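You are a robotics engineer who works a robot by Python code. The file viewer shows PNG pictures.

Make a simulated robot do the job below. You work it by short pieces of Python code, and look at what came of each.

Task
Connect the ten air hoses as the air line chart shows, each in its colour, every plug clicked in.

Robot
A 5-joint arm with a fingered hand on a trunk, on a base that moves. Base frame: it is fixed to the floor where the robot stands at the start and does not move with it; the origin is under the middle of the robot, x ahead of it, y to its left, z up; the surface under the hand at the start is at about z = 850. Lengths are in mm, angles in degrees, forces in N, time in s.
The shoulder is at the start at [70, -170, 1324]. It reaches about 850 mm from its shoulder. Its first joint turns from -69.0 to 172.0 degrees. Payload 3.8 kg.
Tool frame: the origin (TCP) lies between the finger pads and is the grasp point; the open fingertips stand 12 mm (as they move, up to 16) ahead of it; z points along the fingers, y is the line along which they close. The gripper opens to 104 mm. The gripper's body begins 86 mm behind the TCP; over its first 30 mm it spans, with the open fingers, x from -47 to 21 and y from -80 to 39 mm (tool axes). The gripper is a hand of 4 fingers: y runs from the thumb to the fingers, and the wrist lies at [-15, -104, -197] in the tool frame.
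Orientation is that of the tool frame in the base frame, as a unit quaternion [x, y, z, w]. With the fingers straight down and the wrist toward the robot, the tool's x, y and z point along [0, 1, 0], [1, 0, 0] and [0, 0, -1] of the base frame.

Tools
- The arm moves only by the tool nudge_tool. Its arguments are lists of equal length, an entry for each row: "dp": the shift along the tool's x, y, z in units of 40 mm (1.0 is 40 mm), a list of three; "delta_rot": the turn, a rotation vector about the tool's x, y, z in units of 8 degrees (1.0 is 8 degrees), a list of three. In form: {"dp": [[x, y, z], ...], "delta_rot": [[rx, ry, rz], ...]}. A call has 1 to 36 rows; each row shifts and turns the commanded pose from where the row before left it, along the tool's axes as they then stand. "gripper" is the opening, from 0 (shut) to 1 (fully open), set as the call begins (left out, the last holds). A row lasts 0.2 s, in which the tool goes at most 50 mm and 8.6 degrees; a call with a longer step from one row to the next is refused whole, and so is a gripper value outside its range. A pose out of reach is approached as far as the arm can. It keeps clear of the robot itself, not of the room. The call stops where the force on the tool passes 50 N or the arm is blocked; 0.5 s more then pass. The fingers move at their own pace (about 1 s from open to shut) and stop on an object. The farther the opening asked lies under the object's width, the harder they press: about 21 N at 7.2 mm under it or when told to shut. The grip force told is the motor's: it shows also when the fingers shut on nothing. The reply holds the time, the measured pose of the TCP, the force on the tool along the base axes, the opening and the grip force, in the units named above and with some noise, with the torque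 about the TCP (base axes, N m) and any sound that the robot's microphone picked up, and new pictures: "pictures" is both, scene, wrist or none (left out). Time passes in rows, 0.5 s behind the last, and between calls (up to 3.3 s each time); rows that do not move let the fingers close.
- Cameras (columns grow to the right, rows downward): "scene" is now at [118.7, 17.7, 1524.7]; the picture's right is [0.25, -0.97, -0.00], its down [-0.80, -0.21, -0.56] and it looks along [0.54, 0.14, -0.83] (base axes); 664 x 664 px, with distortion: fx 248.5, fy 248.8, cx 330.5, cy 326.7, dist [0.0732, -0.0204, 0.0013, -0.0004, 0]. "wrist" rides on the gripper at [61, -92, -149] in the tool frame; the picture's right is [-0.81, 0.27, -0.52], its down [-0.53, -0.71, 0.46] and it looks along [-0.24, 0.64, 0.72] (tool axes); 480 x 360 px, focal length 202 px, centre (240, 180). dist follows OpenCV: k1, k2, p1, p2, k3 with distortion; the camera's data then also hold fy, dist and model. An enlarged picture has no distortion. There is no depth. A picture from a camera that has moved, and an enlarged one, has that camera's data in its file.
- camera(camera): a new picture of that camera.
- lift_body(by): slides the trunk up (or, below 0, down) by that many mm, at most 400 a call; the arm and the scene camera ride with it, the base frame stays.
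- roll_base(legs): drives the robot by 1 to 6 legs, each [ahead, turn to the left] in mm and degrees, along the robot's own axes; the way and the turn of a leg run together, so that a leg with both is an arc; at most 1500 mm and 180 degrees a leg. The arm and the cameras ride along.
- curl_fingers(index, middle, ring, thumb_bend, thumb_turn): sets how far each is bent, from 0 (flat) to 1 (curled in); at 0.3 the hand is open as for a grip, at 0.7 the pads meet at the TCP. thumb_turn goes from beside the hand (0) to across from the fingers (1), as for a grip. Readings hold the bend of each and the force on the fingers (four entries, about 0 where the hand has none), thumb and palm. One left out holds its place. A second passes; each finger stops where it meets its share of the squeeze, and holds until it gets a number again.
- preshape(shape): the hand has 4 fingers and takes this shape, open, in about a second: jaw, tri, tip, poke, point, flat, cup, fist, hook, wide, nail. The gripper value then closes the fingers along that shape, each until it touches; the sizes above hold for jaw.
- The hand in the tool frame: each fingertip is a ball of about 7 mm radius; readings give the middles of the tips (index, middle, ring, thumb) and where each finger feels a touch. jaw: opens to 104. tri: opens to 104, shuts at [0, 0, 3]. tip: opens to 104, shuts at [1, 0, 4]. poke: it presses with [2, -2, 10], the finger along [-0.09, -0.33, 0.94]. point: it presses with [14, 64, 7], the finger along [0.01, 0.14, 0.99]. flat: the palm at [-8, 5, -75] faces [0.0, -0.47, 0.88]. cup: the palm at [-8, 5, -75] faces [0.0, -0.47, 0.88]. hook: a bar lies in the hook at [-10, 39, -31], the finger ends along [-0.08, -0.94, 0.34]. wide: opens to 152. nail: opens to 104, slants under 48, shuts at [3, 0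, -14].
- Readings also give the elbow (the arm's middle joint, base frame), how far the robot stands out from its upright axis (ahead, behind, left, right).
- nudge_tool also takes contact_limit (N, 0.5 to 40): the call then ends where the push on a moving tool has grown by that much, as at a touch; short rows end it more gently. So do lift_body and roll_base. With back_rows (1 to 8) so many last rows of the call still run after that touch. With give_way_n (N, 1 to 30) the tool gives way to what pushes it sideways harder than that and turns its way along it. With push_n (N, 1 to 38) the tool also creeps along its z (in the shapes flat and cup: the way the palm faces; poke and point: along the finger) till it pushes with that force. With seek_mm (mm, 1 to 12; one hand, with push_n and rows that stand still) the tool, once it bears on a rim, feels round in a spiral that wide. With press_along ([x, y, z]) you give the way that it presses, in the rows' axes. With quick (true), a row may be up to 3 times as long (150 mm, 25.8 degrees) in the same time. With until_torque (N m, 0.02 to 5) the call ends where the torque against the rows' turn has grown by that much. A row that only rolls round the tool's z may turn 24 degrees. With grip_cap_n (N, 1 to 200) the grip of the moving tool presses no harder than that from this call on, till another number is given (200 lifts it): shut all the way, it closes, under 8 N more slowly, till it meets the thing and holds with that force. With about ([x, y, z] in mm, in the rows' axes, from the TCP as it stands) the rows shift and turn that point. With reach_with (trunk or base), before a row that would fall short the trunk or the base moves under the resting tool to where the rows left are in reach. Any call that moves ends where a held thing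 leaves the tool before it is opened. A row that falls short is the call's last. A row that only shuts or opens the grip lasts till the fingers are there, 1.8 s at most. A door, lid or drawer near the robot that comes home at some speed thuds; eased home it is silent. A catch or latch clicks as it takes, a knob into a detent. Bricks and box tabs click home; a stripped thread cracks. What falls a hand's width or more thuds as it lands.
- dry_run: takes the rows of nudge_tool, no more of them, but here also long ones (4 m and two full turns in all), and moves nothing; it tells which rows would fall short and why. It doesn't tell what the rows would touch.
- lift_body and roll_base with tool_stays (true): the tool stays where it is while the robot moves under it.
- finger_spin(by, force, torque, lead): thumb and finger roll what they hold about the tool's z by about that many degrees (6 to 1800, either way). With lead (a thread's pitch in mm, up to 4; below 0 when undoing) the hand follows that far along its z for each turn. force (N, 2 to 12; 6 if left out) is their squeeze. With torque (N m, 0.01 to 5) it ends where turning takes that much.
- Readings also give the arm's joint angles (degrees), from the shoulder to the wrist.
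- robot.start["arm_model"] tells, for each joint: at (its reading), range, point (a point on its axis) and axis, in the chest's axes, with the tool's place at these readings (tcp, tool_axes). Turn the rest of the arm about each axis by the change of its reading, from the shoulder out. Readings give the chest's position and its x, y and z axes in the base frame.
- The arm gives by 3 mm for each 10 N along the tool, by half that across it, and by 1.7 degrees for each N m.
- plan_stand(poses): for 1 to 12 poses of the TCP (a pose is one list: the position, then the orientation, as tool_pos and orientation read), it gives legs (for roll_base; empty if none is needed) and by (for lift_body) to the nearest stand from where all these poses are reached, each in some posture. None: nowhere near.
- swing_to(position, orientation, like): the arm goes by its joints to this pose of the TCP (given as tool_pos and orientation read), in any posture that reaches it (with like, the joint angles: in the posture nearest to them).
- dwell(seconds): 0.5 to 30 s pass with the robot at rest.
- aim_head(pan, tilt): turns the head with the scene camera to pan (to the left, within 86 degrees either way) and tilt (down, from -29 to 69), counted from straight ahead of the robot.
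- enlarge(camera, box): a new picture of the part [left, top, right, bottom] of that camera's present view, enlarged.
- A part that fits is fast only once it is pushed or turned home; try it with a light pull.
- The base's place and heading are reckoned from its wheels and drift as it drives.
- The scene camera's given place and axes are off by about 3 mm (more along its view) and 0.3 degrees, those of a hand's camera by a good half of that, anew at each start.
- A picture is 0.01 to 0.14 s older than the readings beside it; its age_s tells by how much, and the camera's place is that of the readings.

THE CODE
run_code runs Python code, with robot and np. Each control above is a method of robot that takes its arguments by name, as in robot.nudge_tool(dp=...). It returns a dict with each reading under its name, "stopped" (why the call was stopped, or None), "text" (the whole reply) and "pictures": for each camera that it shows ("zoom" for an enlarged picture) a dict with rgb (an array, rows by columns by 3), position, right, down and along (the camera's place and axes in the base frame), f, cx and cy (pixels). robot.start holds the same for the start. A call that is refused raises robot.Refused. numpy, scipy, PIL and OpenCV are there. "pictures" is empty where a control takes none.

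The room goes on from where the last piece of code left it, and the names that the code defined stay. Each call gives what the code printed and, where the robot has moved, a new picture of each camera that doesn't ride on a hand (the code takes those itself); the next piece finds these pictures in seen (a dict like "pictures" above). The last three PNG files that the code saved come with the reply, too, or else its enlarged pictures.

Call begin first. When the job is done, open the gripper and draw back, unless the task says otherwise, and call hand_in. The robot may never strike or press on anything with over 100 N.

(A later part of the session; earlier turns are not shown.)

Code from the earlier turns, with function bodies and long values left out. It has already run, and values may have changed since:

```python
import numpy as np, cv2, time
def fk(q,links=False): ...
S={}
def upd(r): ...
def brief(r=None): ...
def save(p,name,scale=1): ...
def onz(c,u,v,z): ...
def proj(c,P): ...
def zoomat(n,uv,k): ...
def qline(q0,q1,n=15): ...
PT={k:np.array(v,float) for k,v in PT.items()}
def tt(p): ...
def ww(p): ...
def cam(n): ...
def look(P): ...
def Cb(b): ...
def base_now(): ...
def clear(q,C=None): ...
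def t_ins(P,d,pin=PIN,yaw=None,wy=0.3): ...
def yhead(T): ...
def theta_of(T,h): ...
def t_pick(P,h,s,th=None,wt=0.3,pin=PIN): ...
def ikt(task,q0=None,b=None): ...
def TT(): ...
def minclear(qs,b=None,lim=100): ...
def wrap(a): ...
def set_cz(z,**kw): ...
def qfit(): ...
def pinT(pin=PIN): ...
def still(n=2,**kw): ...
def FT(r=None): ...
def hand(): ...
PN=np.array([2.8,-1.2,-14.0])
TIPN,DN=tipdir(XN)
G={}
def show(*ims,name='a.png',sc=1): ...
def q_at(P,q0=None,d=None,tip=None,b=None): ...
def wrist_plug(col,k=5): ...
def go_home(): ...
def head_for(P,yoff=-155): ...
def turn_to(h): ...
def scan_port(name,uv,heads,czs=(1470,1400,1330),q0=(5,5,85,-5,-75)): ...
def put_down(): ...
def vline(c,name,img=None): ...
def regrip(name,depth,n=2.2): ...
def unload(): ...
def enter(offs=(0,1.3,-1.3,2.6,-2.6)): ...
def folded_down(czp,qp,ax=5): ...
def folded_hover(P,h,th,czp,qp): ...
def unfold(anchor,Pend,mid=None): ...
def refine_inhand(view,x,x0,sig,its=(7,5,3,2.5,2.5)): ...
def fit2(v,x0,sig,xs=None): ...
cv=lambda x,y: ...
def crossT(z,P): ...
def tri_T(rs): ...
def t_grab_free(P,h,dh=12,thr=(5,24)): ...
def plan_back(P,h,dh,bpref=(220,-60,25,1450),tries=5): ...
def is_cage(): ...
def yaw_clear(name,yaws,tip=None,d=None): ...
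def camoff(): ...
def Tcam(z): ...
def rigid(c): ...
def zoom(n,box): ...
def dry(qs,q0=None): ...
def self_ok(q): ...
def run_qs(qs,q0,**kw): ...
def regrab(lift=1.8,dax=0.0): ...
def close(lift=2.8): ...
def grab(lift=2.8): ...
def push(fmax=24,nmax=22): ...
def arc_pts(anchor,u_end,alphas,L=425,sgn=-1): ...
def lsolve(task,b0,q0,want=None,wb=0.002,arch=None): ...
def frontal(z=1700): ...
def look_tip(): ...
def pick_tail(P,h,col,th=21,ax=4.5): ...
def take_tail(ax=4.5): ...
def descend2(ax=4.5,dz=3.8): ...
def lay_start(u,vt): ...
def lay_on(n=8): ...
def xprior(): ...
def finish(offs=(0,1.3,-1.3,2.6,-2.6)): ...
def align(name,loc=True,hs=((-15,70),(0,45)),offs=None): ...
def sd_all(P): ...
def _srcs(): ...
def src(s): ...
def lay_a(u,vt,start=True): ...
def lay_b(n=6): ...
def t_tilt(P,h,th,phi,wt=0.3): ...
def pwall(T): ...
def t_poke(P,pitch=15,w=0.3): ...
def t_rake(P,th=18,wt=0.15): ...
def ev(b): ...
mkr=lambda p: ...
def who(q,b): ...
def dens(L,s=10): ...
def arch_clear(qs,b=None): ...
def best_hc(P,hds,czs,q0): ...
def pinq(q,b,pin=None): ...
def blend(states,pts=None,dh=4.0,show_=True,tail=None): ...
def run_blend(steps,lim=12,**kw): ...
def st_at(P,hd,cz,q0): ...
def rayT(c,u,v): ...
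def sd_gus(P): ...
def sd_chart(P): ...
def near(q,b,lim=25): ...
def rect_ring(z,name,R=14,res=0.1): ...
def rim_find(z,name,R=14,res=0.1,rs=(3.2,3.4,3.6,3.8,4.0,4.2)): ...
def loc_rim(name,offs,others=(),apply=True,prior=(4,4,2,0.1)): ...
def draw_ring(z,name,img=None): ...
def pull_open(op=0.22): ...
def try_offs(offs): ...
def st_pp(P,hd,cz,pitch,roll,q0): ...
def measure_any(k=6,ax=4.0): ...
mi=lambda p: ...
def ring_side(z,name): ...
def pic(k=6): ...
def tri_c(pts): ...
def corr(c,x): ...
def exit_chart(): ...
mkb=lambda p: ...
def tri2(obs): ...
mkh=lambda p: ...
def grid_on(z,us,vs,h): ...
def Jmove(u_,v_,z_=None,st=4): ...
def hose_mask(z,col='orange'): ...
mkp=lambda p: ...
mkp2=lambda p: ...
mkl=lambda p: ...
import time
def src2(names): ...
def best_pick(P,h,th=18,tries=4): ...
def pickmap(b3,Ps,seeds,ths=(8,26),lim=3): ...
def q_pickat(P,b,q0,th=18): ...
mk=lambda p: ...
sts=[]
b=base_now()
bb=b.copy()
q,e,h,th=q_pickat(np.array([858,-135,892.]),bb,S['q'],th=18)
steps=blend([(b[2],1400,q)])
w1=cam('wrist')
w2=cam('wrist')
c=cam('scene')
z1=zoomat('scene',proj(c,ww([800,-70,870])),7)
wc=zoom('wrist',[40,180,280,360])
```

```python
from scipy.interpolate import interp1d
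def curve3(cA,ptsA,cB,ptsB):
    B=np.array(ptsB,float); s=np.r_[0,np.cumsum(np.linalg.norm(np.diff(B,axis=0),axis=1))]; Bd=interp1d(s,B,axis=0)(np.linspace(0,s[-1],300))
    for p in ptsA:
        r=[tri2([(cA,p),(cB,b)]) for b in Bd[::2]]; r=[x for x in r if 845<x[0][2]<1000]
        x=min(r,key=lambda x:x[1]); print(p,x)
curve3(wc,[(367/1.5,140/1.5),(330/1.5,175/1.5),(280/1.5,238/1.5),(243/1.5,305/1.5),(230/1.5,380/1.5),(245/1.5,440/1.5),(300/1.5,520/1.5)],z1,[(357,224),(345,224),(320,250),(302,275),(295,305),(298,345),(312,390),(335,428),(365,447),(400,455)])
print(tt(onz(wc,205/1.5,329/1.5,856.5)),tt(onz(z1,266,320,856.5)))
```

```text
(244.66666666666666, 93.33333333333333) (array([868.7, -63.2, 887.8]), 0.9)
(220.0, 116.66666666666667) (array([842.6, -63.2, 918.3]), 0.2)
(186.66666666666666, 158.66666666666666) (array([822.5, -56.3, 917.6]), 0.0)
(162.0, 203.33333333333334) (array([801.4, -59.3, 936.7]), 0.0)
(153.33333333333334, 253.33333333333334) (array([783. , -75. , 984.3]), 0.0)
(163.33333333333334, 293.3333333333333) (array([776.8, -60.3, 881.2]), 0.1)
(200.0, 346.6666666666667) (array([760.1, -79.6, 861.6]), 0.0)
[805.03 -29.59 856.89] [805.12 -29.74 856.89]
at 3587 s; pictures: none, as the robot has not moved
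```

```python
b=base_now(); sts=[]; q=S['q']
for P,cz in (((820,-60,1030),1477),((778,5,985),1430),((776,-2,872),1350)):
    bb=b.copy(); bb[3]=cz; q,e,h,th=q_pickat(np.array(P,float),bb,q,th=16); sts.append((b[2],cz,q))
steps=blend(sts)
still(3,gripper=0.0,grip_cap_n=6)
run_blend(steps); brief()
bb=base_now(); 
for P in ((776,-40,868),(778,-85,868),(782,-125,868)):
    q,e,h,th=q_pickat(np.array(P,float),bb,q,th=16); print(q.round(0),h,minclear([q],lim=50),arch_clear([q]))
save(cam('wrist'),'b.png',1.5)
```

```text
48 1475 [ 26.  21.  62. -52.  56.] P [ 839.  -98. 1000.] d [0.1 1.  0.1] mid [839. -98. 998.] {'hand-wall': 36} 56 | {} 57 
48 1477 [ 27.  18.  67. -59.  51.] P [ 820.  -60. 1030.] d [0.  1.  0.1] mid [ 820.  -60. 1028.] {} 89 | {} 90 
48 1454 [ 28.  15.  67. -58.  46.] P [ 799.  -27. 1007.] d [-0.   1.   0.1] mid [ 799.  -27. 1031.] {} 105 | {} 86 
48 1430 [ 29.  11.  67. -58.  41.] P [778.   5. 985.] d [-0.1  1.   0.1] mid [ 778.    5. 1008.] {'arm-chart': 37} 97 | {'arm-chart': 21} 80 
48 1403 [ 29.  11.  65. -56.  41.] P [777.   3. 947.] d [-0.1  1.   0.1] mid [777.   3. 974.] {'arm-chart': 17} 79 | {'arm-chart': 7} 63 
48 1377 [ 28.  11.  63. -54.  41.] P [777.   0. 910.] d [-0.1  1.   0.1] mid [777.   0. 936.] {'arm-chart': 6} 62 | {'hand-blocks': 43, 'arm-chart': 11} 50 
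48 1350 [ 28.  11.  62. -52.  41.] P [776.  -2. 872.] d [-0.1  1.   0.1] mid [776.  -2. 899.] {'hand-table': 40, 'hand-blocks': 41, 'arm-chart': 11} 50 | {'hand-table': 13, 'hand-blocks': 30, 'arm-chart': 25} 43 
Traceback (most recent call last):
  File "code460", line 6, in <module>
    run_blend(steps); brief()
    ~~~~~~~~~^^^^^^^
RuntimeError: turn not clear {'hand-table': 87, 'hand-blocks': 60, 'arm-chart': 5, 'self': 72}
at 3595 s; pictures: scene
```

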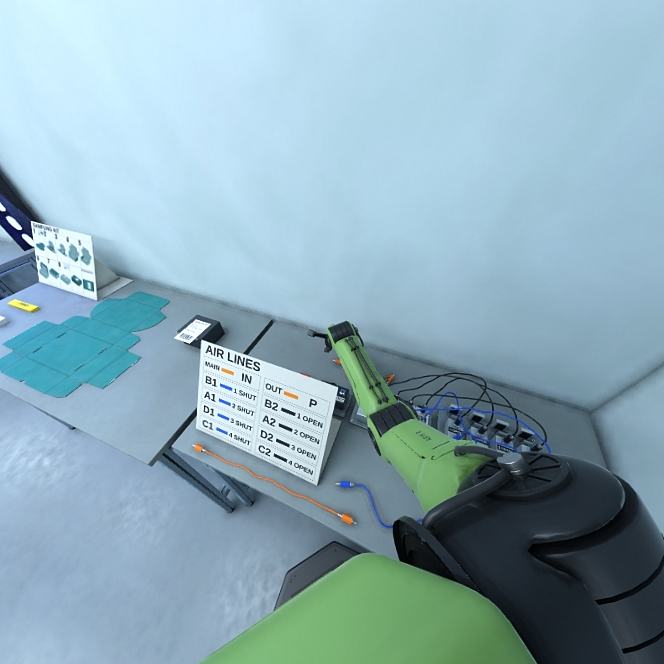

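```python
open('lib63.py','w').write('''
def q_pickat(P,b,q0,th=18):
    def task(T): return np.r_[T[:3,:3]@PN+T[:3,3]-P,57*T[2,1],0.05*(theta_of(T,yhead(T)+90)-th)]
    q,e=ikt(task,np.array(q0,float),b); T=Cb(b)@fk(q); return q,e,wrap(yhead(T)+90),theta_of(T,yhead(T)+90)
def pick_states(L,q=None):
    """L: (P,cz,theta[,heading])"""
    b=base_now(); sts=[]; q=S['q'] if q is None else q
    for l in L:
        bb=b.copy(); bb[3]=l[1]
        if len(l)>3: bb[2]=l[3]
        q,e,h,th=q_pickat(np.array(l[0],float),bb,q,th=l[2]); sts.append((bb[2],l[1],q))
        if e>1: print('err',l,e)
    return sts
def steps_ok(steps,lim=18,arch=-15):
    b0=base_now(); prev=(b0[2],b0[3],qfit()); m0=clear(S['q']); worst={}
    for h,c,q in steps:
        bm=np.r_[b0[:2],prev[0],prev[1]]; bn=np.r_[b0[:2],h,c]
        for m in (minclear(qline(prev[2],q,3)[1:],bm),minclear([q],bn),minclear([q],(bm+bn)/2),{'arch':round(min(arch_clear([q],bm),arch_clear([q],bn)))}):
            for k,v in m.items(): worst[k]=min(worst.get(k,99),v)
        prev=(h,c,q)
    bad={k:v for k,v in worst.items() if v<(arch if k=='arch' else -25 if k=='self' else 3 if k=='hand-table' else min(lim,m0[k]-2))}
    print('worst',{k:v for k,v in worst.items() if v<45},'BAD' if bad else 'ok')
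    return not bad
def go_steps(steps,lim=18,arch=-15,**kw):
    if not steps_ok(steps,lim,arch): raise RuntimeError('plan not clear')
    run_blend(steps,lim=2,**kw)
''')
exec(open('lib63.py').read())
print(minclear([S['q']]))
steps=blend(pick_states([((790,-35,1010),1430,22),((790,-35,1000),1270,24),((778,2,985),1270,24),((776,-2,872),1270,22)])); steps_ok(steps)
```

```text
{'hand-blocks': 80, 'arm-chart': 15, 'self': 72}
48 1430 [ 24.  16.  77. -62.  56.] P [ 790.  -35. 1010.] d [0.1 1.  0.2] mid [ 790.  -35. 1009.] {'arm-chart': 16} 59 | {} 59 
48 1398 [ 25.  16.  82. -67.  56.] P [ 790.  -35. 1008.] d [0.1 1.  0.2] mid [ 790.  -35. 1040.] {} 59 | {'arm-chart': 40} 37 
48 1366 [ 26.  17.  86. -73.  57.] P [ 790.  -35. 1006.] d [0.1 1.  0.2] mid [ 790.  -35. 1038.] {'arm-chart': 40} 36 | {'arm-chart': 35} 20 
48 1334 [ 27.  17.  90. -78.  58.] P [ 790.  -35. 1004.] d [0.1 1.  0.2] mid [ 790.  -35. 1036.] {'arm-chart': 35} 18 | {'arm-chart': 32} 9 
48 1302 [ 30.  18.  93. -83.  59.] P [ 790.  -35. 1002.] d [0.1 1.  0.2] mid [ 790.  -35. 1034.] {'arm-chart': 32} 6 | {'arm-chart': 30} 8 
48 1270 [ 32.  18.  95. -88.  59.] P [ 790.  -35. 1000.] d [0.2 1.  0.2] mid [ 790.  -35. 1032.] {'arm-chart': 30} 4 | {'arm-chart': 30} 14 
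48 1270 [ 33.  14.  91. -83.  54.] P [778.   2. 985.] d [0.1 1.  0.2] mid [778.   2. 985.] {'arm-chart': 11} 36 | {'arm-chart': 11} 36 
48 1270 [ 29.  14.  86. -74.  52.] P [777.   0. 928.] d [0.  1.  0.2] mid [777.   0. 928.] {'arm-chart': 11} 43 | {'arm-chart': 27} 43 
48 1270 [ 27.  13.  78. -65.  51.] P [776.  -2. 872.] d [-0.   1.   0.2] mid [776.  -2. 872.] {'hand-table': 13, 'hand-blocks': 29, 'arm-chart': 27} 37 | {'hand-table': 13, 'hand-blocks': 29, 'arm-chart': 42} 37 
worst {'hand-blocks': 29, 'arm-chart': 11, 'arch': 4, 'hand-table': 13} BAD
at 3595 s; pictures: none, as the robot has not moved
```

```python
for hd in (57,63):
    steps=blend(pick_states([((795,-40,1020),1430,22),((795,-35,1010),1300,24,hd),((780,2,975),1290,24,hd),((777,-2,872),1290,22,hd)]),show_=False); steps_ok(steps)
    for P in ((776,-40,868),(778,-85,868),(782,-125,868)):
        bb=base_now(); bb[2:]=hd,1290
        q,e,h,th=q_pickat(np.array(P,float),bb,steps[-1][2],th=14); print(q.round(0),round(h),minclear([q],bb,lim=50),round(arch_clear([q],bb)))
```

```text
worst {'hand-blocks': 30, 'arm-chart': 8, 'arch': -25, 'hand-table': 13} BAD
[ 17.  26.  85. -72.  63.] 87 {'hand-table': 9, 'hand-blocks': 28} 17
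[ 12.  30.  90. -76.  73.] 79 {'hand-table': 9, 'arm-blocks': 49, 'hand-blocks': 30} 1
[  8.  33.  93. -80.  82.] 71 {'hand-table': 9, 'arm-blocks': 43, 'hand-blocks': 32} -18
worst {'hand-blocks': 30, 'arm-chart': 4, 'arch': -32, 'hand-table': 13} BAD
[ 12.  32.  87. -77.  78.] 79 {'hand-table': 9, 'hand-blocks': 28, 'arm-chart': 46} -2
[  8.  36.  91. -83.  89.] 69 {'hand-table': 9, 'hand-blocks': 31} -15
[  5.  38.  93. -90. 101.] 56 {'hand-table': 9, 'hand-blocks': 32} -26
at 3595 s; pictures: none, as the robot has not moved
```

```python
def scan_pick(P,hds,czs,ths,q0,n=3):
    out=[]
    for hd in hds:
        for cz in czs:
            for th in ths:
                bb=base_now(); bb[2:]=hd,cz; q,e,h,t=q_pickat(np.array(P,float),bb,q0,th=th)
                if e>0.5 or q[2]<20 or q[1]<-8 or q[4]>103: continue
                c=clear(q,bb); a=arch_clear([q],bb); out.append((round(min(c['arm-chart'],a+25,c['arm-blocks'],c['hand-blocks']+25)),hd,cz,th,round(h),round(c['arm-chart']),round(a)))
    out.sort(reverse=True); print(P,out[:n]); return out
for z in (985,950,915,872):
    scan_pick((782,-10,z),[48],range(1230,1480,40),(10,18,26,34),S['q'],4)
```

```text
(782, -10, 985) [(40, 48, 1470, 10, 106, 40, 112), (36, 48, 1470, 18, 97, 36, 105), (32, 48, 1470, 26, 91, 32, 99), (28, 48, 1430, 10, 105, 28, 78)]
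(782, -10, 950) [(35, 48, 1230, 34, 81, 35, 27), (32, 48, 1270, 34, 82, 32, 33), (32, 48, 1230, 26, 85, 32, 31), (30, 48, 1230, 18, 92, 30, 32)]
(782, -10, 915) [(48, 48, 1230, 34, 82, 48, 26), (45, 48, 1230, 26, 86, 45, 29), (44, 48, 1270, 34, 83, 44, 29), (40, 48, 1310, 34, 84, 40, 34)]
(782, -10, 872) [(51, 48, 1310, 34, 85, 51, 29), (50, 48, 1270, 34, 84, 57, 28), (50, 48, 1270, 26, 88, 50, 29), (50, 48, 1230, 18, 94, 53, 32)]
at 3595 s; pictures: none, as the robot has not moved
```

```python
steps=blend(pick_states([((792,-40,1005),1430,22),((792,-40,990),1230,27),((783,-14,955),1230,29),((779,-12,871),1230,24)]),show_=False)
go_steps(steps,lim=20); brief(); print(pinT(PN))
save(cam('wrist'),'b.png',1.5)
bb=base_now(); q=S['q']
for P in ((777,-45,868),(778,-85,868),(782,-125,868)):
    q,e,h,th=q_pickat(np.array(P,float),bb,q,th=14); print(q.round(0),round(h),minclear([q],bb,lim=50),round(arch_clear([q],bb)))
```

```text
worst {'hand-blocks': 31, 'arm-chart': 31, 'arch': 2, 'arm-table': 38, 'hand-table': 12} ok
t 3610.2 p [720.2, 300.9, 856.9] q [ 26.8  14.6  85.7 -72.   55.7] F [0.4, -0.6, 0.6] w 0.0 ff 5.8 base [241.1, -229.8, 71.1] cz 1229.2 stop None
   >> joints allow a turn about the tool's z of: [0.0, 0.0]
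[777.49 -11.87 871.24]
[ 26.  17.  88. -78.  47.] 93 {'arm-table': 39, 'hand-table': 9, 'arm-blocks': 40, 'hand-blocks': 29} 17
[ 22.  21.  93. -82.  54.] 87 {'arm-table': 34, 'hand-table': 9, 'arm-blocks': 29, 'hand-blocks': 29} -1
[ 19.  25.  97. -85.  61.] 80 {'arm-table': 35, 'hand-table': 9, 'arm-blocks': 19, 'hand-blocks': 27} -19
at 3610 s; pictures: scene, b.png
```

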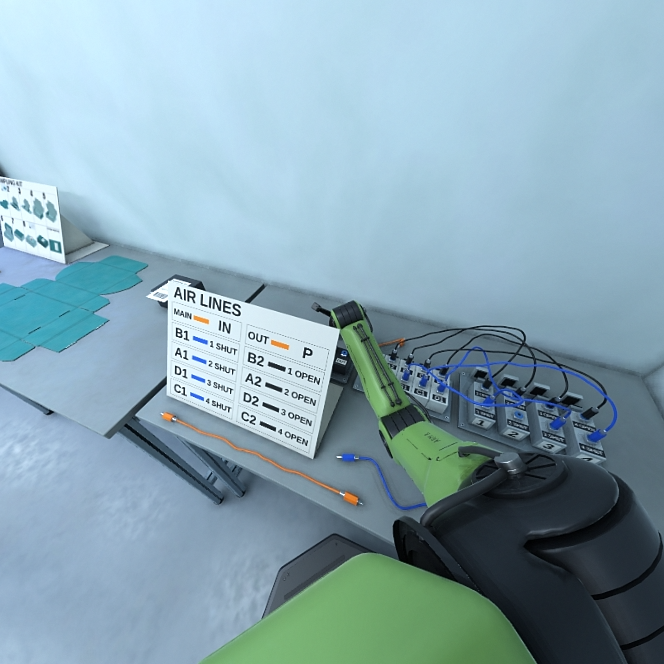

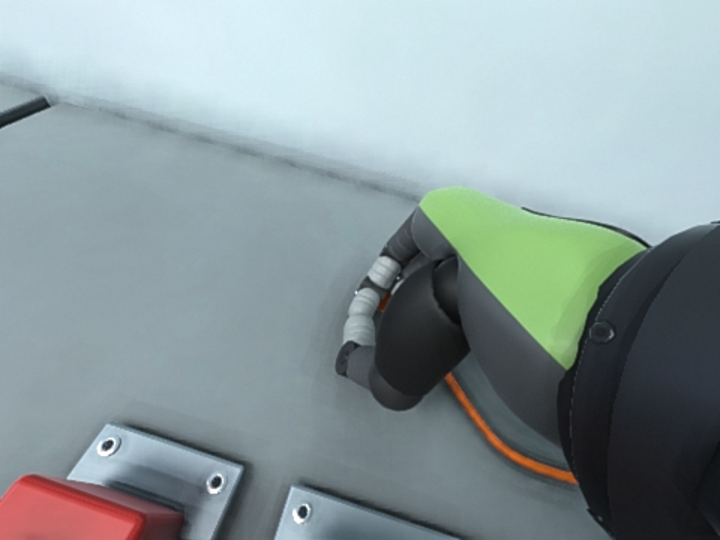

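```python
steps=blend(pick_states([((777,-45,868),1230,18),((778,-90,868),1230,16)]),show_=False)
go_steps(steps,lim=20,contact_limit=3); print(pinT(PN))
steps=blend(pick_states([((780,-60,880),1230,22),((785,-30,925),1230,26)]),show_=False)
go_steps(steps,lim=20,contact_limit=3); still(3,gripper=0.25); print(pinT(PN))
save(cam('wrist'),'b.png',1.5)
```

```text
worst {'arm-table': 33, 'hand-table': 9, 'arm-blocks': 27, 'hand-blocks': 28, 'arch': -5} ok
[778.22 -88.54 869.23]
worst {'arm-table': 33, 'hand-table': 15, 'arm-blocks': 31, 'hand-blocks': 33, 'arch': 8} ok
[785.28 -31.17 923.52]
at 3620 s; pictures: scene, b.png
```

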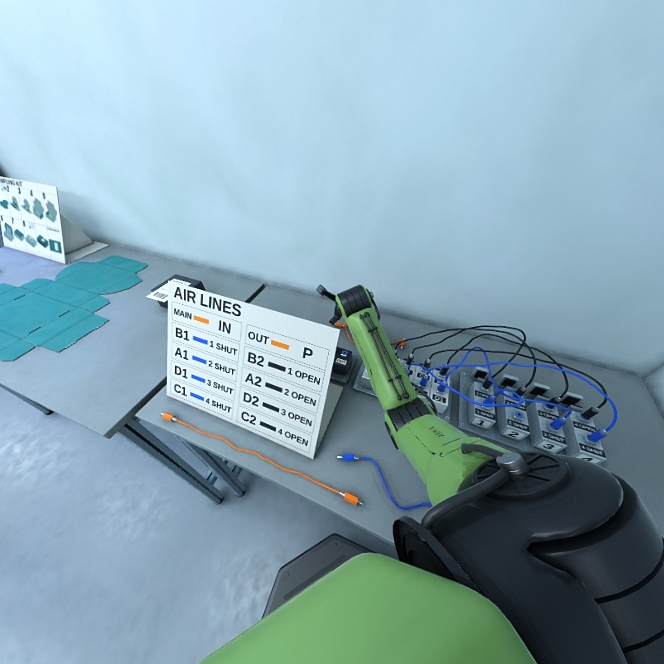

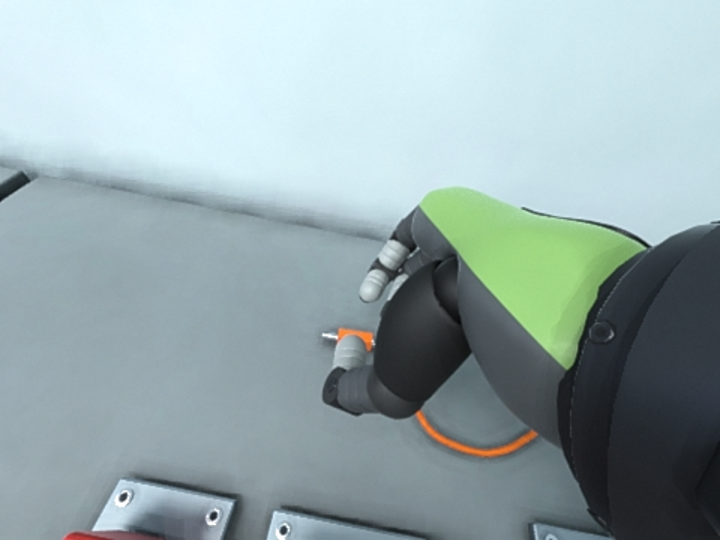

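```python
steps=blend(pick_states([((800,-45,950),1330,22),((805,-75,950),1380,18)]),show_=False)
go_steps(steps,lim=20); still(2); print(pinT(PN))
w=cam('wrist'); c=cam('scene'); z1=zoomat('scene',proj(c,ww([800,-70,870])),7); save(z1,'a.png'); save(w,'b.png',1.5)
```

```text
worst {'arm-table': 43, 'hand-table': 40, 'arm-blocks': 42, 'arm-chart': 42, 'arch': 7} ok
[806.01 -75.02 952.06]
at 3630 s; pictures: scene, a.png, b.png
```

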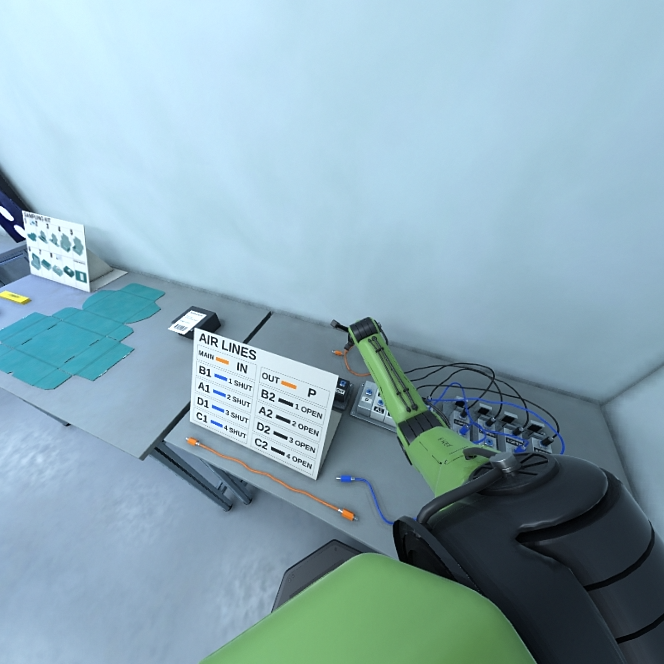

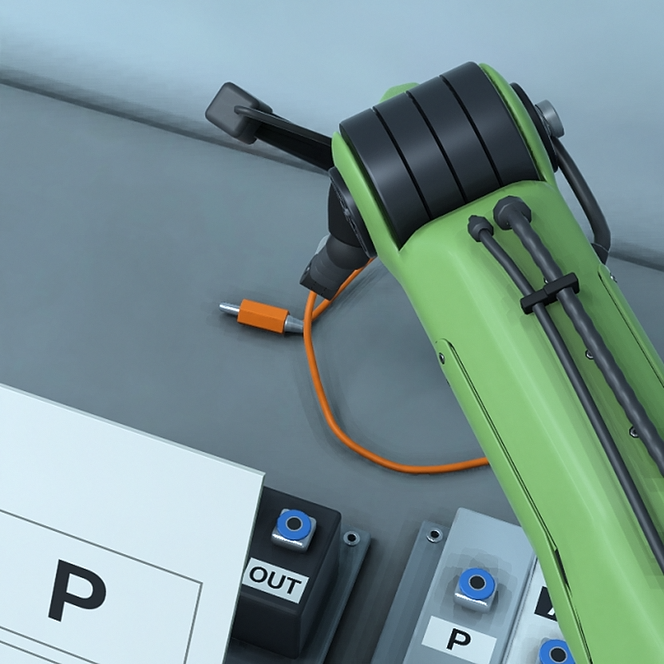

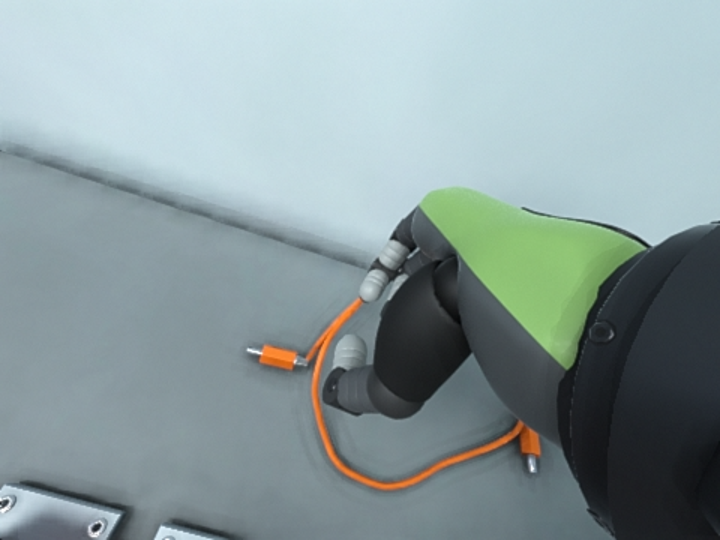

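```python
G['d']=DN.copy(); G['tip']=PN+DN*31+np.array([0,0,3.7]); G['dfix']=G['d']; print(G['tip'],G['d'])
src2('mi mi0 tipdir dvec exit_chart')
BM=np.array([14,-333,74.5,1286.])
qM,e=q_at(PT['MAIN']-[0,0,14],np.array([-20,70,80,20,-30.]),b=BM); print(qM,e,clear(qM,BM),yhead(Cb(BM)@fk(qM)))
def gvec(s,gy=0): 
    v=np.array([np.sin(np.radians(s)),gy,np.cos(np.radians(s))]); return v/np.linalg.norm(v)
def q_g(P,s,b,q0,gy=0,pin=None):
    """pinch at P, gravity along gvec(s) in the tool frame (s=79: stem down, s=-theta: pick)"""
    return ikt(t_ins(np.array(P,float),gvec(s,gy),pin=PN if pin is None else pin),np.array(q0,float),b)
def scan_g(P,s,b3,czs,q0,n=3):
    out=[]
    for cz in czs:
        b=np.r_[b3,cz]; q,e=q_g(P,s,b,q0)
        if e>1: continue
        c=clear(q,b); a=arch_clear([q],b); out.append((round(min(c['arm-chart'],c['hand-chart']+5,a+25,c['arm-blocks'],c['hand-blocks']+25,c['self']+40,c['hand-wall'],c['arm-wall'])),cz,q.round(0).tolist(),round(yhead(Cb(b)@fk(q)))))
    out.sort(key=lambda o:-o[0]); print(P,s,out[:n]); return out
for P in ((660,48,990),(665,40,1040),(700,20,1040),(740,-20,1050),(760,-100,1080),(800,-150,1150),(820,-120,1250),(820,-50,1350)):
    for s in (79,55): scan_g(P,s,BM[:3],range(1200,1481,40),qM,2)
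```

```text
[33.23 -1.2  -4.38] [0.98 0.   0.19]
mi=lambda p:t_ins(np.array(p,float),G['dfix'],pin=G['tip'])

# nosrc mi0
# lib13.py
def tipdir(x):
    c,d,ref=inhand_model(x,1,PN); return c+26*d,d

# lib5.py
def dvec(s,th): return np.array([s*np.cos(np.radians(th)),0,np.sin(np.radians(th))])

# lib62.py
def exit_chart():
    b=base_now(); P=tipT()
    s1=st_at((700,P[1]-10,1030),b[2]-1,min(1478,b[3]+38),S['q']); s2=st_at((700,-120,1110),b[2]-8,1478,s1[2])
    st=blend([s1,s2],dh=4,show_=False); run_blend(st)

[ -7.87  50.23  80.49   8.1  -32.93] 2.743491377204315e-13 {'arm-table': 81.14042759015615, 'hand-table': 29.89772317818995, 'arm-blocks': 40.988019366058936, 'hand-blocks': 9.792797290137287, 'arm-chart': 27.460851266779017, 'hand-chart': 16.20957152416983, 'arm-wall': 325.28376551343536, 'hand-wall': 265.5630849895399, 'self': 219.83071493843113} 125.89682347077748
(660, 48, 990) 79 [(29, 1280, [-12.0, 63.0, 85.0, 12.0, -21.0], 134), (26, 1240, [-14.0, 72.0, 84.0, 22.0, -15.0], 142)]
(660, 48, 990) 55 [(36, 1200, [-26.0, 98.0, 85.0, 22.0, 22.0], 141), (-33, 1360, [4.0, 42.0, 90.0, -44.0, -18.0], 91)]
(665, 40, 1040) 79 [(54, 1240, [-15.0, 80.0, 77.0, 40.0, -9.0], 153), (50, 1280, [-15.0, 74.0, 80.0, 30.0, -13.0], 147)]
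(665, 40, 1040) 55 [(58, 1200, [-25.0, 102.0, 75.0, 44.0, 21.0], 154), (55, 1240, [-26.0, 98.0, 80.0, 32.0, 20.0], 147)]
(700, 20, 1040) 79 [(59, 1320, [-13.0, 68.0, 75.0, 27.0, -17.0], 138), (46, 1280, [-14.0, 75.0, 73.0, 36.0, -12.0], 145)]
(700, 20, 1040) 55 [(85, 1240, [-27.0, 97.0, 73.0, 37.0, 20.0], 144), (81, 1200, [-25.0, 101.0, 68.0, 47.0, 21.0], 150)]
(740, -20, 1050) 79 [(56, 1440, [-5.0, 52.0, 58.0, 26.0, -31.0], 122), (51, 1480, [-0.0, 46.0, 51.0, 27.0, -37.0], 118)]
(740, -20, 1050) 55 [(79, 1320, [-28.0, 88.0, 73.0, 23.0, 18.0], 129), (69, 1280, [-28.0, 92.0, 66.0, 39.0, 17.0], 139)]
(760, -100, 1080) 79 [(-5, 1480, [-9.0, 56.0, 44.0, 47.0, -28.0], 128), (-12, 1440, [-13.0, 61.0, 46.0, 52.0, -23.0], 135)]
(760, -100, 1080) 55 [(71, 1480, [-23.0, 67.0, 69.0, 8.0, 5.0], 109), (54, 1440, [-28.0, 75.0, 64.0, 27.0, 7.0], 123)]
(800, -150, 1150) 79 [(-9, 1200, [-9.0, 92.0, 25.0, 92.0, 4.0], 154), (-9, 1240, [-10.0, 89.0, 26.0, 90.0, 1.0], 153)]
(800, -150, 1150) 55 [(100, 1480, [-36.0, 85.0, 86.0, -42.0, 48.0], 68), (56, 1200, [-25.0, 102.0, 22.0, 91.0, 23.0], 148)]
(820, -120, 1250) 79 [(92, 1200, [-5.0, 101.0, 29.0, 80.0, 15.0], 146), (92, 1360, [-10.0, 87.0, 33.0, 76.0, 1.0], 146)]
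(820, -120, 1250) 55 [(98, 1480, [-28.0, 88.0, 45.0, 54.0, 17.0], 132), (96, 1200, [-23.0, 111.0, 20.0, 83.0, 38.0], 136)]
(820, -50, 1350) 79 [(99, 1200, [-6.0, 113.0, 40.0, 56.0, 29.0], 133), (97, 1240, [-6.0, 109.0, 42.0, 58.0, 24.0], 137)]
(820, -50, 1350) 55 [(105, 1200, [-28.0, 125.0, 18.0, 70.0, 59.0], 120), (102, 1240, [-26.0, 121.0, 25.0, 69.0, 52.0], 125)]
at 3630 s; pictures: none, as the robot has not moved
```

```python
def cont(L,b3,q0,pr=True):
    """L: list of (P,s,cz); follows the branch from q0"""
    q=np.array(q0,float); out=[]
    for P,s,cz in L:
        b=np.r_[b3,cz]; q,e=q_g(P,s,b,q); c=minclear([q],b,lim=50)
        if pr: print(np.round(P),round(s),round(cz),q.round(0),'e %.1f'%e,'yh %.0f'%yhead(Cb(b)@fk(q)),c,round(arch_clear([q],b)))
        out.append((b3[2],cz,q))
    return out
def seg(A,B,n): return [tuple(np.array(a,float)+(np.array(b,float)-np.array(a,float))*i/n for a,b in zip(A,B)) for i in range(1,n+1)]
K=[((772,-135,858.5),-25,1435),((775,-130,930),-25,1478),((785,-110,1080),-15,1478),((800,-80,1200),10,1478),((810,-50,1300),45,1440),((820,-20,1340),79,1360)]
L=[K[0]]+sum([seg(a,b,3) for a,b in zip(K[:-1],K[1:])],[])
o=cont(L,BM[:3],[17,40,24,-20,101])
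```

```text
[ 772. -135.  858.] -25 1435 [ 18.  40.  20. -19.  99.] e 0.0 yh -23 {'hand-table': 0, 'arm-blocks': 44, 'hand-blocks': 6, 'arm-chart': 40} 6
[ 773. -133.  882.] -25 1449 [ 15.  40.  29. -26. 103.] e 0.0 yh -25 {'hand-table': 24, 'hand-blocks': 26, 'arm-chart': 35} 13
[ 774. -132.  906.] -25 1464 [ 13.  41.  34. -31. 106.] e 0.0 yh -27 {'hand-table': 47, 'hand-blocks': 40, 'arm-chart': 30} 14
[ 775. -130.  930.] -25 1478 [ 11.  42.  38. -36. 109.] e 0.0 yh -29 {'arm-chart': 25} 16
[ 778. -123.  980.] -22 1478 [ 15.  43.  47. -60. 116.] e 0.0 yh -44 {'arm-chart': 27} 35
[ 782. -117. 1030.] -18 1478 [ 22.  45.  49. -76. 117.] e 0.0 yh -55 {} 61
[ 785. -110. 1080.] -15 1478 [ 28.  46.  49. -87. 113.] e 0.0 yh -60 {} 101
[ 790. -100. 1120.] -7 1478 [ 35.  48.  48. -91.  97.] e 0.0 yh -52 {} 129
[ 795.  -90. 1160.] 2 1478 [ 39.  50.  49. -92.  76.] e 0.0 yh -36 {} 167
[ 800.  -80. 1200.] 10 1478 [ 42.  51.  52. -92.  53.] e 0.0 yh -17 {} 206
[ 803.  -70. 1233.] 22 1465 [ 43.  52.  58. -91.  26.] e 0.0 yh 7 {} 223
[ 807.  -60. 1267.] 33 1453 [ 43.  53.  66. -89.   5.] e 0.0 yh 27 {} 213
[ 810.  -50. 1300.] 45 1440 [ 42.  55.  73. -86. -11.] e 0.0 yh 42 {} 202
[ 813.  -40. 1313.] 56 1413 [ 40.  57.  79. -81. -22.] e 0.0 yh 54 {} 180
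[ 817.  -30. 1327.] 68 1387 [ 38.  59.  84. -75. -31.] e 0.0 yh 63 {} 160
[ 820.  -20. 1340.] 79 1360 [ 35.  62.  87. -66. -36.] e 0.0 yh 70 {} 141
at 3630 s; pictures: none, as the robot has not moved
```

```python
def dp_path(Ps,b3,q0,cz0,czs,ss,seeds,dq=28,dcz=45,ds=14,s0=79,end=None):
    layers=[[dict(cz=cz0,s=s0,q=np.array(q0,float),m=999,c=0,prev=None)]]
    for k,P in enumerate(Ps):
        nodes=[]
        for cz in czs:
            b=np.r_[b3,cz]
            for s in (ss if k<len(Ps)-1 else ss[:1]):
                seen=[]
                for sd in seeds:
                    q,e=q_g(P,s,b,sd)
                    if e>1 or q[2]<20 or q[1]<-8 or any(np.abs(q-x).max()<3 for x in seen): continue
                    seen.append(q); c=clear(q,b); a=arch_clear([q],b)
                    m=min(c['arm-chart'],c['hand-chart']+5,a+25,c['arm-blocks'],c['hand-blocks']+25,c['self']+40,c['hand-wall'],c['arm-wall'])
                    best=None
                    for p in layers[-1]:
                        d=np.abs(p['q']-q).max()
                        if d>dq or abs(p['cz']-cz)>dcz or abs(p['s']-s)>ds: continue
                        cost=p['c']+max(0,45-m)**2*.05+d*d*.01+abs(p['cz']-cz)*.05+abs(s-ss[0])*.1
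                        if best is None or cost<best[0]: best=(cost,p)
                    if best: nodes.append(dict(cz=cz,s=s,q=q,m=m,c=best[0],prev=best[1],P=P))
        if not nodes: print('stuck at',P); return None
        layers.append(nodes)
    n=min(layers[-1],key=lambda n:n['c']+(0 if end is None else abs(n['cz']-end)*2)); out=[]
    while n['prev'] is not None: out.append(n); n=n['prev']
    out=out[::-1]
    for n in out: print(np.round(n['P']),n['cz'],n['s'],n['q'].round(0),'m %.0f'%n['m'],'yh %.0f'%yhead(Cb(np.r_[b3,n['cz']])@fk(n['q'])))
    return [(b3[2],n['cz'],n['q']) for n in out]
W=[(830,10,1340),(832,-40,1280),(835,-80,1240),(835,-110,1200),(820,-105,1160),(795,-85,1125),(765,-60,1095),(735,-30,1070),(705,0,1050),(682,25,1035),(666,42,1015),(660,48,990)]
t0=time.time(); stM=dp_path(W,BM[:3],[35,62,87,-66,-36],1360,range(1206,1481,40),(79,68,56),[np.array([20,50,85,-40,-40.]),np.array([-12,75,70,35,-15.])],end=1286); print(time.time()-t0)
```

```text
[ 830   10 1340] 1366 79 [ 40.  57.  81. -60. -43.] m 104 yh 74
[ 832  -40 1280] 1366 79 [ 18.  69.  87. -59. -20.] m 100 yh 71
[ 835  -80 1240] 1406 68 [ 14.  66.  83. -66.  -8.] m 91 yh 59
[ 835 -110 1200] 1406 68 [  2.  71.  84. -64.   4.] m 90 yh 58
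[ 820 -105 1160] 1446 56 [  8.  60.  77. -64.   6.] m 100 yh 51
[ 795  -85 1125] 1446 56 [  1.  60.  81. -55.   7.] m 61 yh 62
[ 765  -60 1095] 1446 56 [ -6.  59.  84. -42.   5.] m 27 yh 76
[ 735  -30 1070] 1446 56 [ -5.  55.  84. -35.  -3.] m 9 yh 86
[ 705    0 1050] 1446 56 [ -2.  48.  83. -32. -11.] m 1 yh 91
[ 682   25 1035] 1406 68 [ -8.  52.  84. -10. -22.] m -33 yh 112
[ 666   42 1015] 1366 79 [ -8.  52.  80.   9. -31.] m -0 yh 126
[660  48 990] 1326 79 [ -9.  54.  83.   7. -30.] m 8 yh 127
8.663461923599243
at 3630 s; pictures: none, as the robot has not moved
```

```python
W=[(830,10,1340),(832,-40,1280),(835,-80,1240),(835,-110,1200),(820,-110,1165),(800,-100,1140),(780,-90,1125),(765,-80,1115),(755,-70,1105),(745,-55,1090),(735,-35,1075),(720,-15,1060),(705,3,1050),(682,25,1038),(666,42,1020),(660,48,990)]
t0=time.time(); stM=dp_path(W,BM[:3],[35,62,87,-66,-36],1360,range(1206,1481,40),(79,68,56),[np.array([20,50,85,-40,-40.]),np.array([-12,75,70,35,-15.]),np.array([-25,85,85,-15,20.])],end=1286,dq=36); print(time.time()-t0)
```

```text
[ 830   10 1340] 1366 79 [ 40.  57.  81. -60. -43.] m 104 yh 74
[ 832  -40 1280] 1366 68 [ 33.  61.  81. -70. -27.] m 95 yh 62
[ 835  -80 1240] 1366 68 [ 21.  66.  83. -71. -14.] m 90 yh 56
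[ 835 -110 1200] 1366 68 [ 11.  69.  84. -71.  -2.] m 88 yh 53
[ 820 -110 1165] 1406 56 [ 14.  61.  78. -74.   4.] m 97 yh 44
[ 800 -100 1140] 1446 56 [  2.  61.  82. -62.   9.] m 74 yh 56
[ 780  -90 1125] 1446 56 [ -4.  62.  86. -57.  11.] m 49 yh 62
[ 765  -80 1115] 1446 56 [-20.  73.  88. -36.  21.] m 50 yh 82
[ 755  -70 1105] 1446 56 [-17.  68.  89. -36.  16.] m 36 yh 83
[ 745  -55 1090] 1446 56 [-21.  70.  82. -11.  11.] m 70 yh 102
[ 735  -35 1075] 1446 68 [-15.  62.  71.  14. -13.] m 80 yh 120
[ 720  -15 1060] 1406 79 [-12.  60.  66.  30. -24.] m 54 yh 132
[ 705    3 1050] 1366 79 [-13.  64.  71.  29. -21.] m 59 yh 136
[ 682   25 1038] 1326 79 [-14.  67.  77.  26. -19.] m 52 yh 139
[ 666   42 1020] 1286 79 [-14.  69.  82.  22. -17.] m 41 yh 140
[660  48 990] 1286 79 [-12.  62.  85.  11. -22.] m 25 yh 133
21.235028505325317
at 3630 s; pictures: none, as the robot has not moved
```

```python
G.update(P=np.array([805,-29.6,856.5]),h=89,th=22)
steps=blend(pick_states([((803,-55,935),1300,22),((802,-50,905),1290,22)]),show_=False); go_steps(steps,lim=20,contact_limit=3); still(2,gripper=0.25)
im=wrist_plug('orange'); show(im,cam('wrist'),sc=1.4); print(yhead(TT())+90)
b=base_now(); q,e=ikt(t_pick(G['P']+[0,-4,2],G['h'],1,22,wt=0.03,pin=PN),S['q']); print(q,e,minclear([q],lim=60),theta_of(Cb(b)@fk(q),G['h']))
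```

```text
worst {'arch': 4} ok
wrist plug [809.26 -31.08 856.5 ] 93.2 0.57 moved [ 4.26 -1.48  0.  ]
84.48029064084523
[ 28.91  15.98  68.56 -60.87  46.92] 0.1946591935544026 {'hand-table': 0, 'arm-blocks': 55, 'hand-blocks': 56} 15.509573278122932
at 3640 s; pictures: scene, a.png
```

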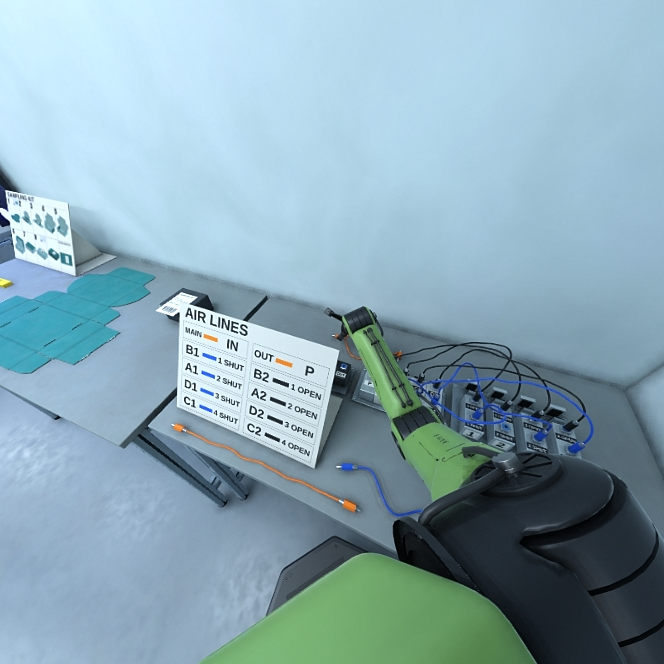

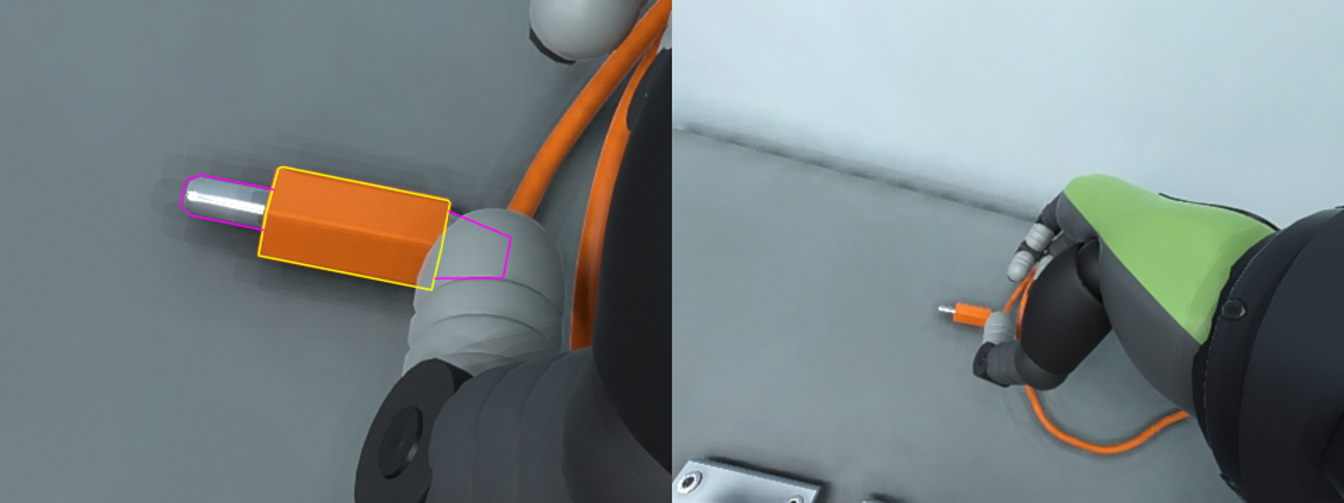

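```python
G['th']=16
descend2(4.5); im=grab(1.0); show(im,cam('wrist'),sc=1.4); print(S['r'].get('touch'))
```

```text
at [ 0.69 -0.35  2.34] [-0.2   0.36  0.24] theta 15.1 None
close at [ 0.78 -0.39  2.44] [ 0.05 -0.   -0.3 ]
w 7.2 ff 8.4 fF [8.2, 0.0, 0.0, 0.1, 7.6, 0.0] tips [3.2, 9.9, -13.5] [2.7, -13.6, -14.8]
w 5.6 ff 10.1 fF [10.5, 0.0, 0.1, 0.0, 9.9, 0.1] tips [4.6, 8.7, -12.8] [2.7, -13.6, -14.8]
inhand [10.25 -0.26  3.71  8.53 -5.66 -0.32] score 0.52 [0.5, 0.52, 0.52, 0.2] cage True
[[1.5, 3.9, -9.3], None, None, [3.7, -8.6, -11.2]]
at 3651 s; pictures: scene, a.png
```

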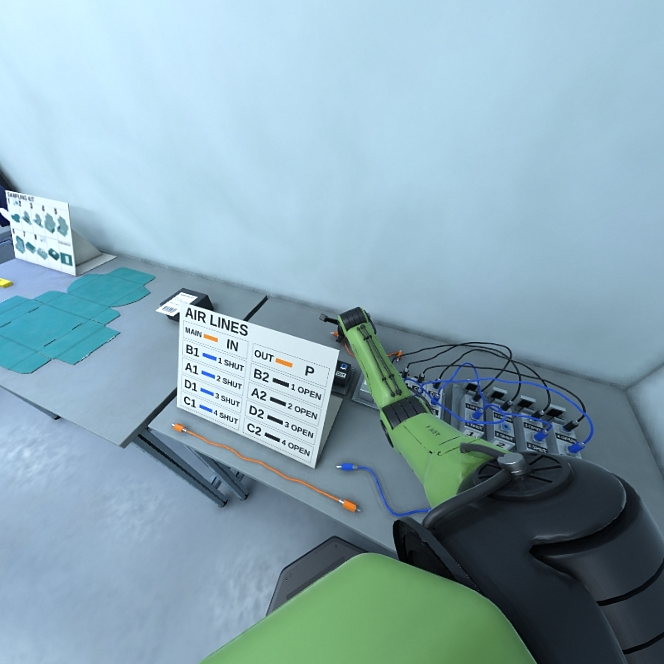

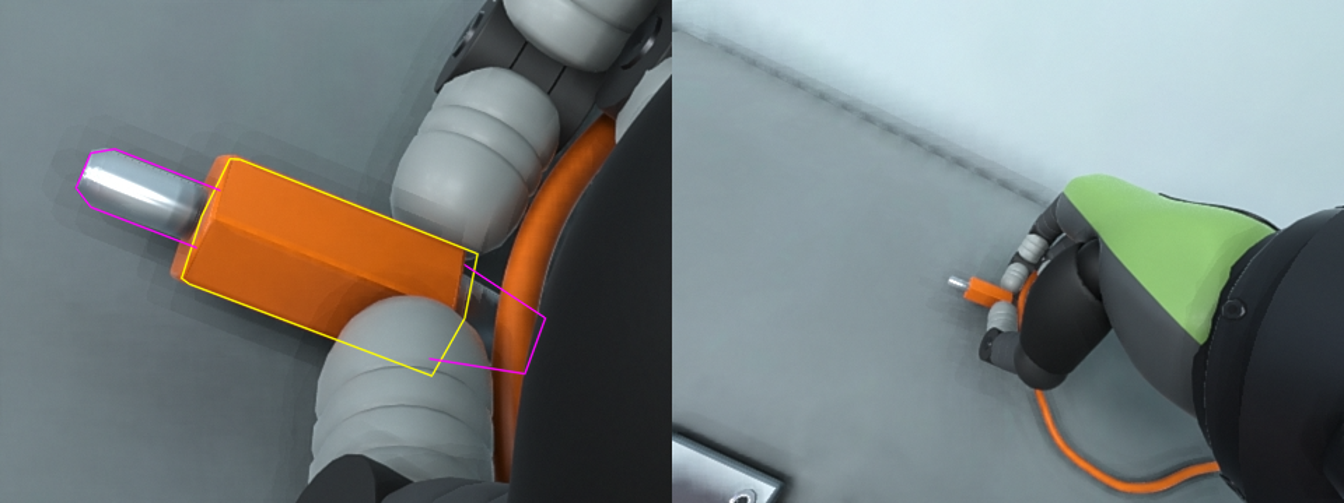

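```python
steps=blend(pick_states([((815,-5,875),1270,20),((822,25,880),1250,26),((825,25,950),1250,30)]),show_=False); go_steps(steps,lim=20,contact_limit=3); hand()
save(cam('wrist'),'b.png',1.5)
```

```text
worst {'hand-table': 16, 'arm-chart': 35, 'arch': 27} ok
w 5.6 ff 9.7 fF [10.8, 0.1, 0.1, 0.0, 9.9, 0.0] tips [4.6, 8.7, -12.8] [2.7, -13.6, -14.8]
at 3661 s; pictures: scene, b.png
```

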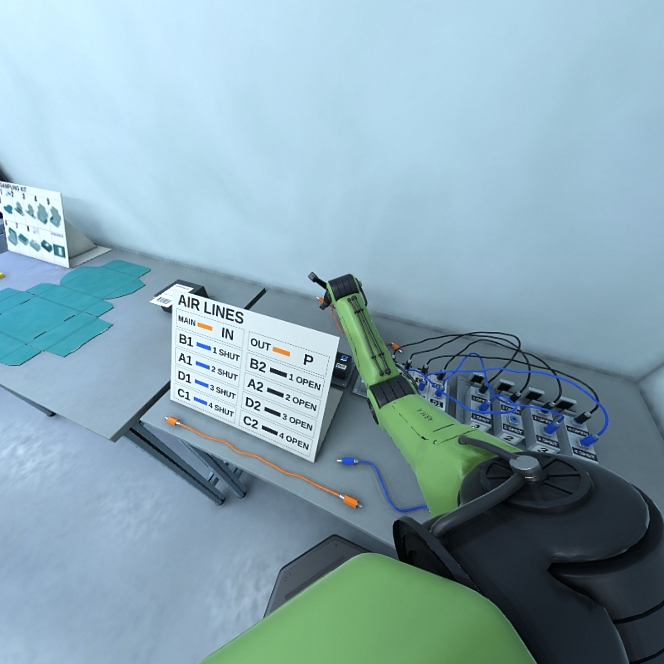

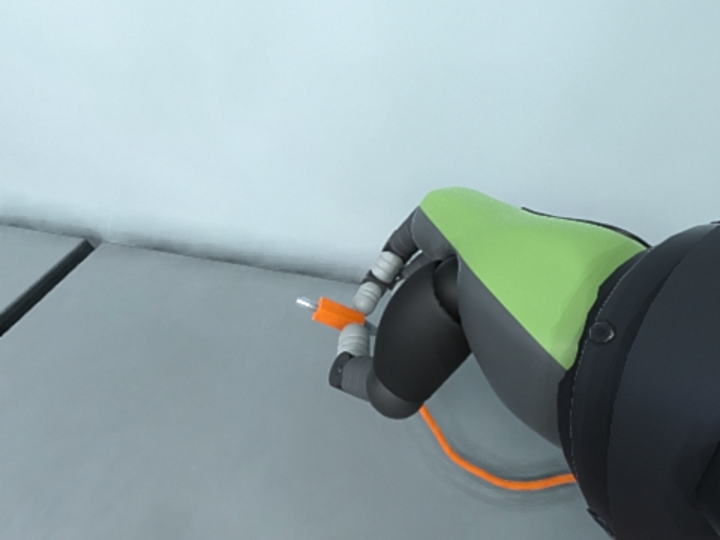

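```python
steps=blend(pick_states([((845,20,1000),1300,30),((845,20,1180),1478,30),((835,30,1370),1478,30)]),show_=False); go_steps(steps,lim=20); hand(); print(S['q'])
c=look(ww([820,20,1100])); z1=zoomat('scene',proj(c,ww([830,20,1120])),2.6); save(z1,'a.png'); wc=zoom('wrist',[0,0,480,360]); save(wc,'b.png',1.5)
```

```text
worst {'arm-chart': 25, 'arch': 21} ok
w 5.5 ff 10.0 fF [11.1, 0.1, 0.1, 0.0, 9.6, 0.1] tips [4.6, 8.7, -12.8] [2.7, -13.6, -14.8]
[ 58.1  15.3  79.2 -92.7  54.8]
at 3680 s; pictures: scene, a.png, b.png
```

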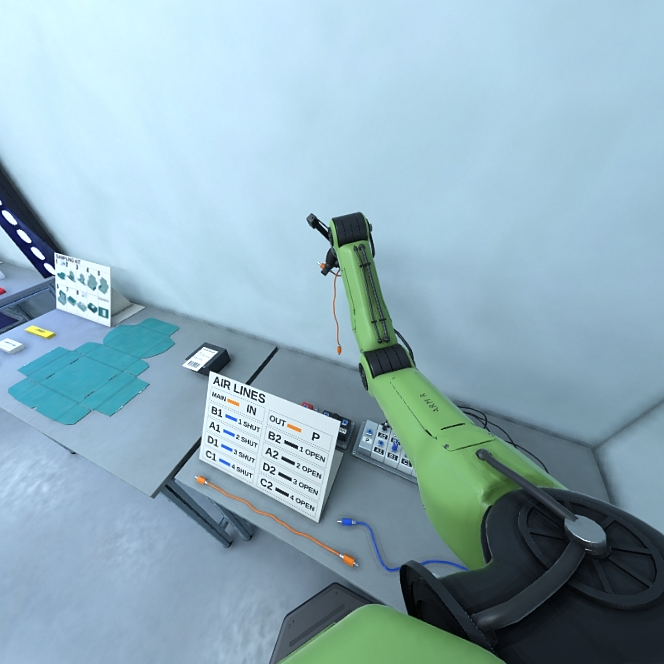

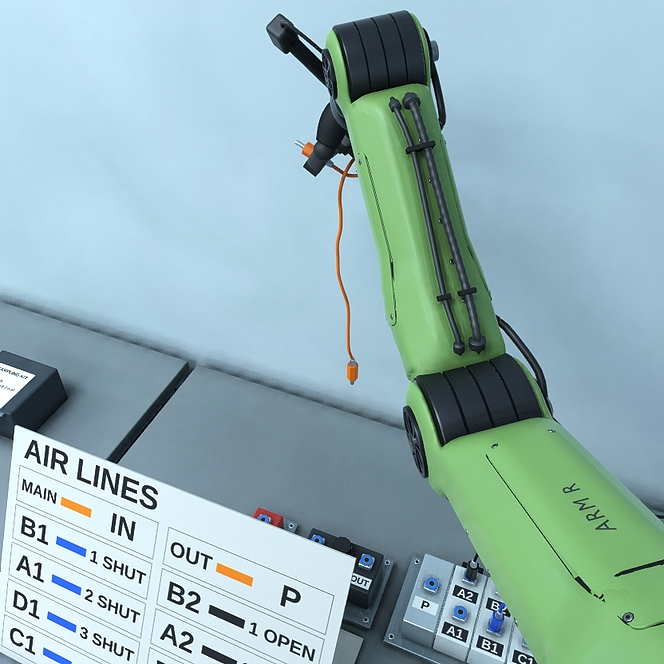

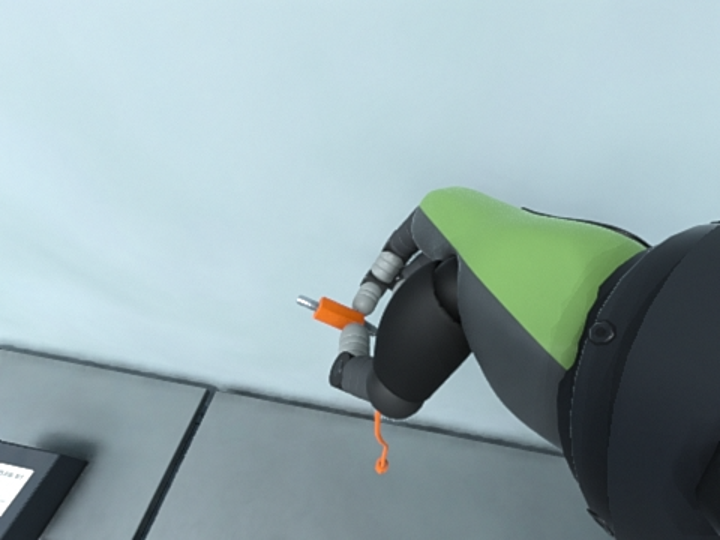

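```python
print(tri2([(z1,(352,372)),(wc,(382/1.5,466/1.5))]))
z2=zoomat('scene',proj(c,ww(pinT(PN)+[0,-30,0])),8); save(z2,'a.png')
b=base_now(); q,e,h,th=q_pickat(np.array([830,-30,1370.]),b,S['q'],th=55); print(q,e,h,th)
steps=blend([(b[2],b[3],q)]); go_steps(steps); upd(robot.dwell(seconds=1))
c=cam('scene'); z3=zoomat('scene',proj(c,ww(pinT(PN)+[0,-20,-30])),6); save(z3,'b.png')
```

```text
(array([ 818.6,  -15.2, 1071.7]), 1.3)
[ 39.41  23.04 103.11 -83.6   87.05] 4.112899986038788e-13 66.09315612627904 55.0
48 1478 [ 48.  19.  94. -89.  71.] P [ 834.   -1. 1370.] d [0.1 0.8 0.6] mid [ 834.   -1. 1370.] {} 144 | {} 144 
48 1478 [ 39.  23. 103. -84.  87.] P [ 830.  -30. 1370.] d [0.2 0.7 0.7] mid [ 830.  -30. 1370.] {} 120 | {} 120 
worst {} ok
at 3684 s; pictures: scene, a.png, b.png
```

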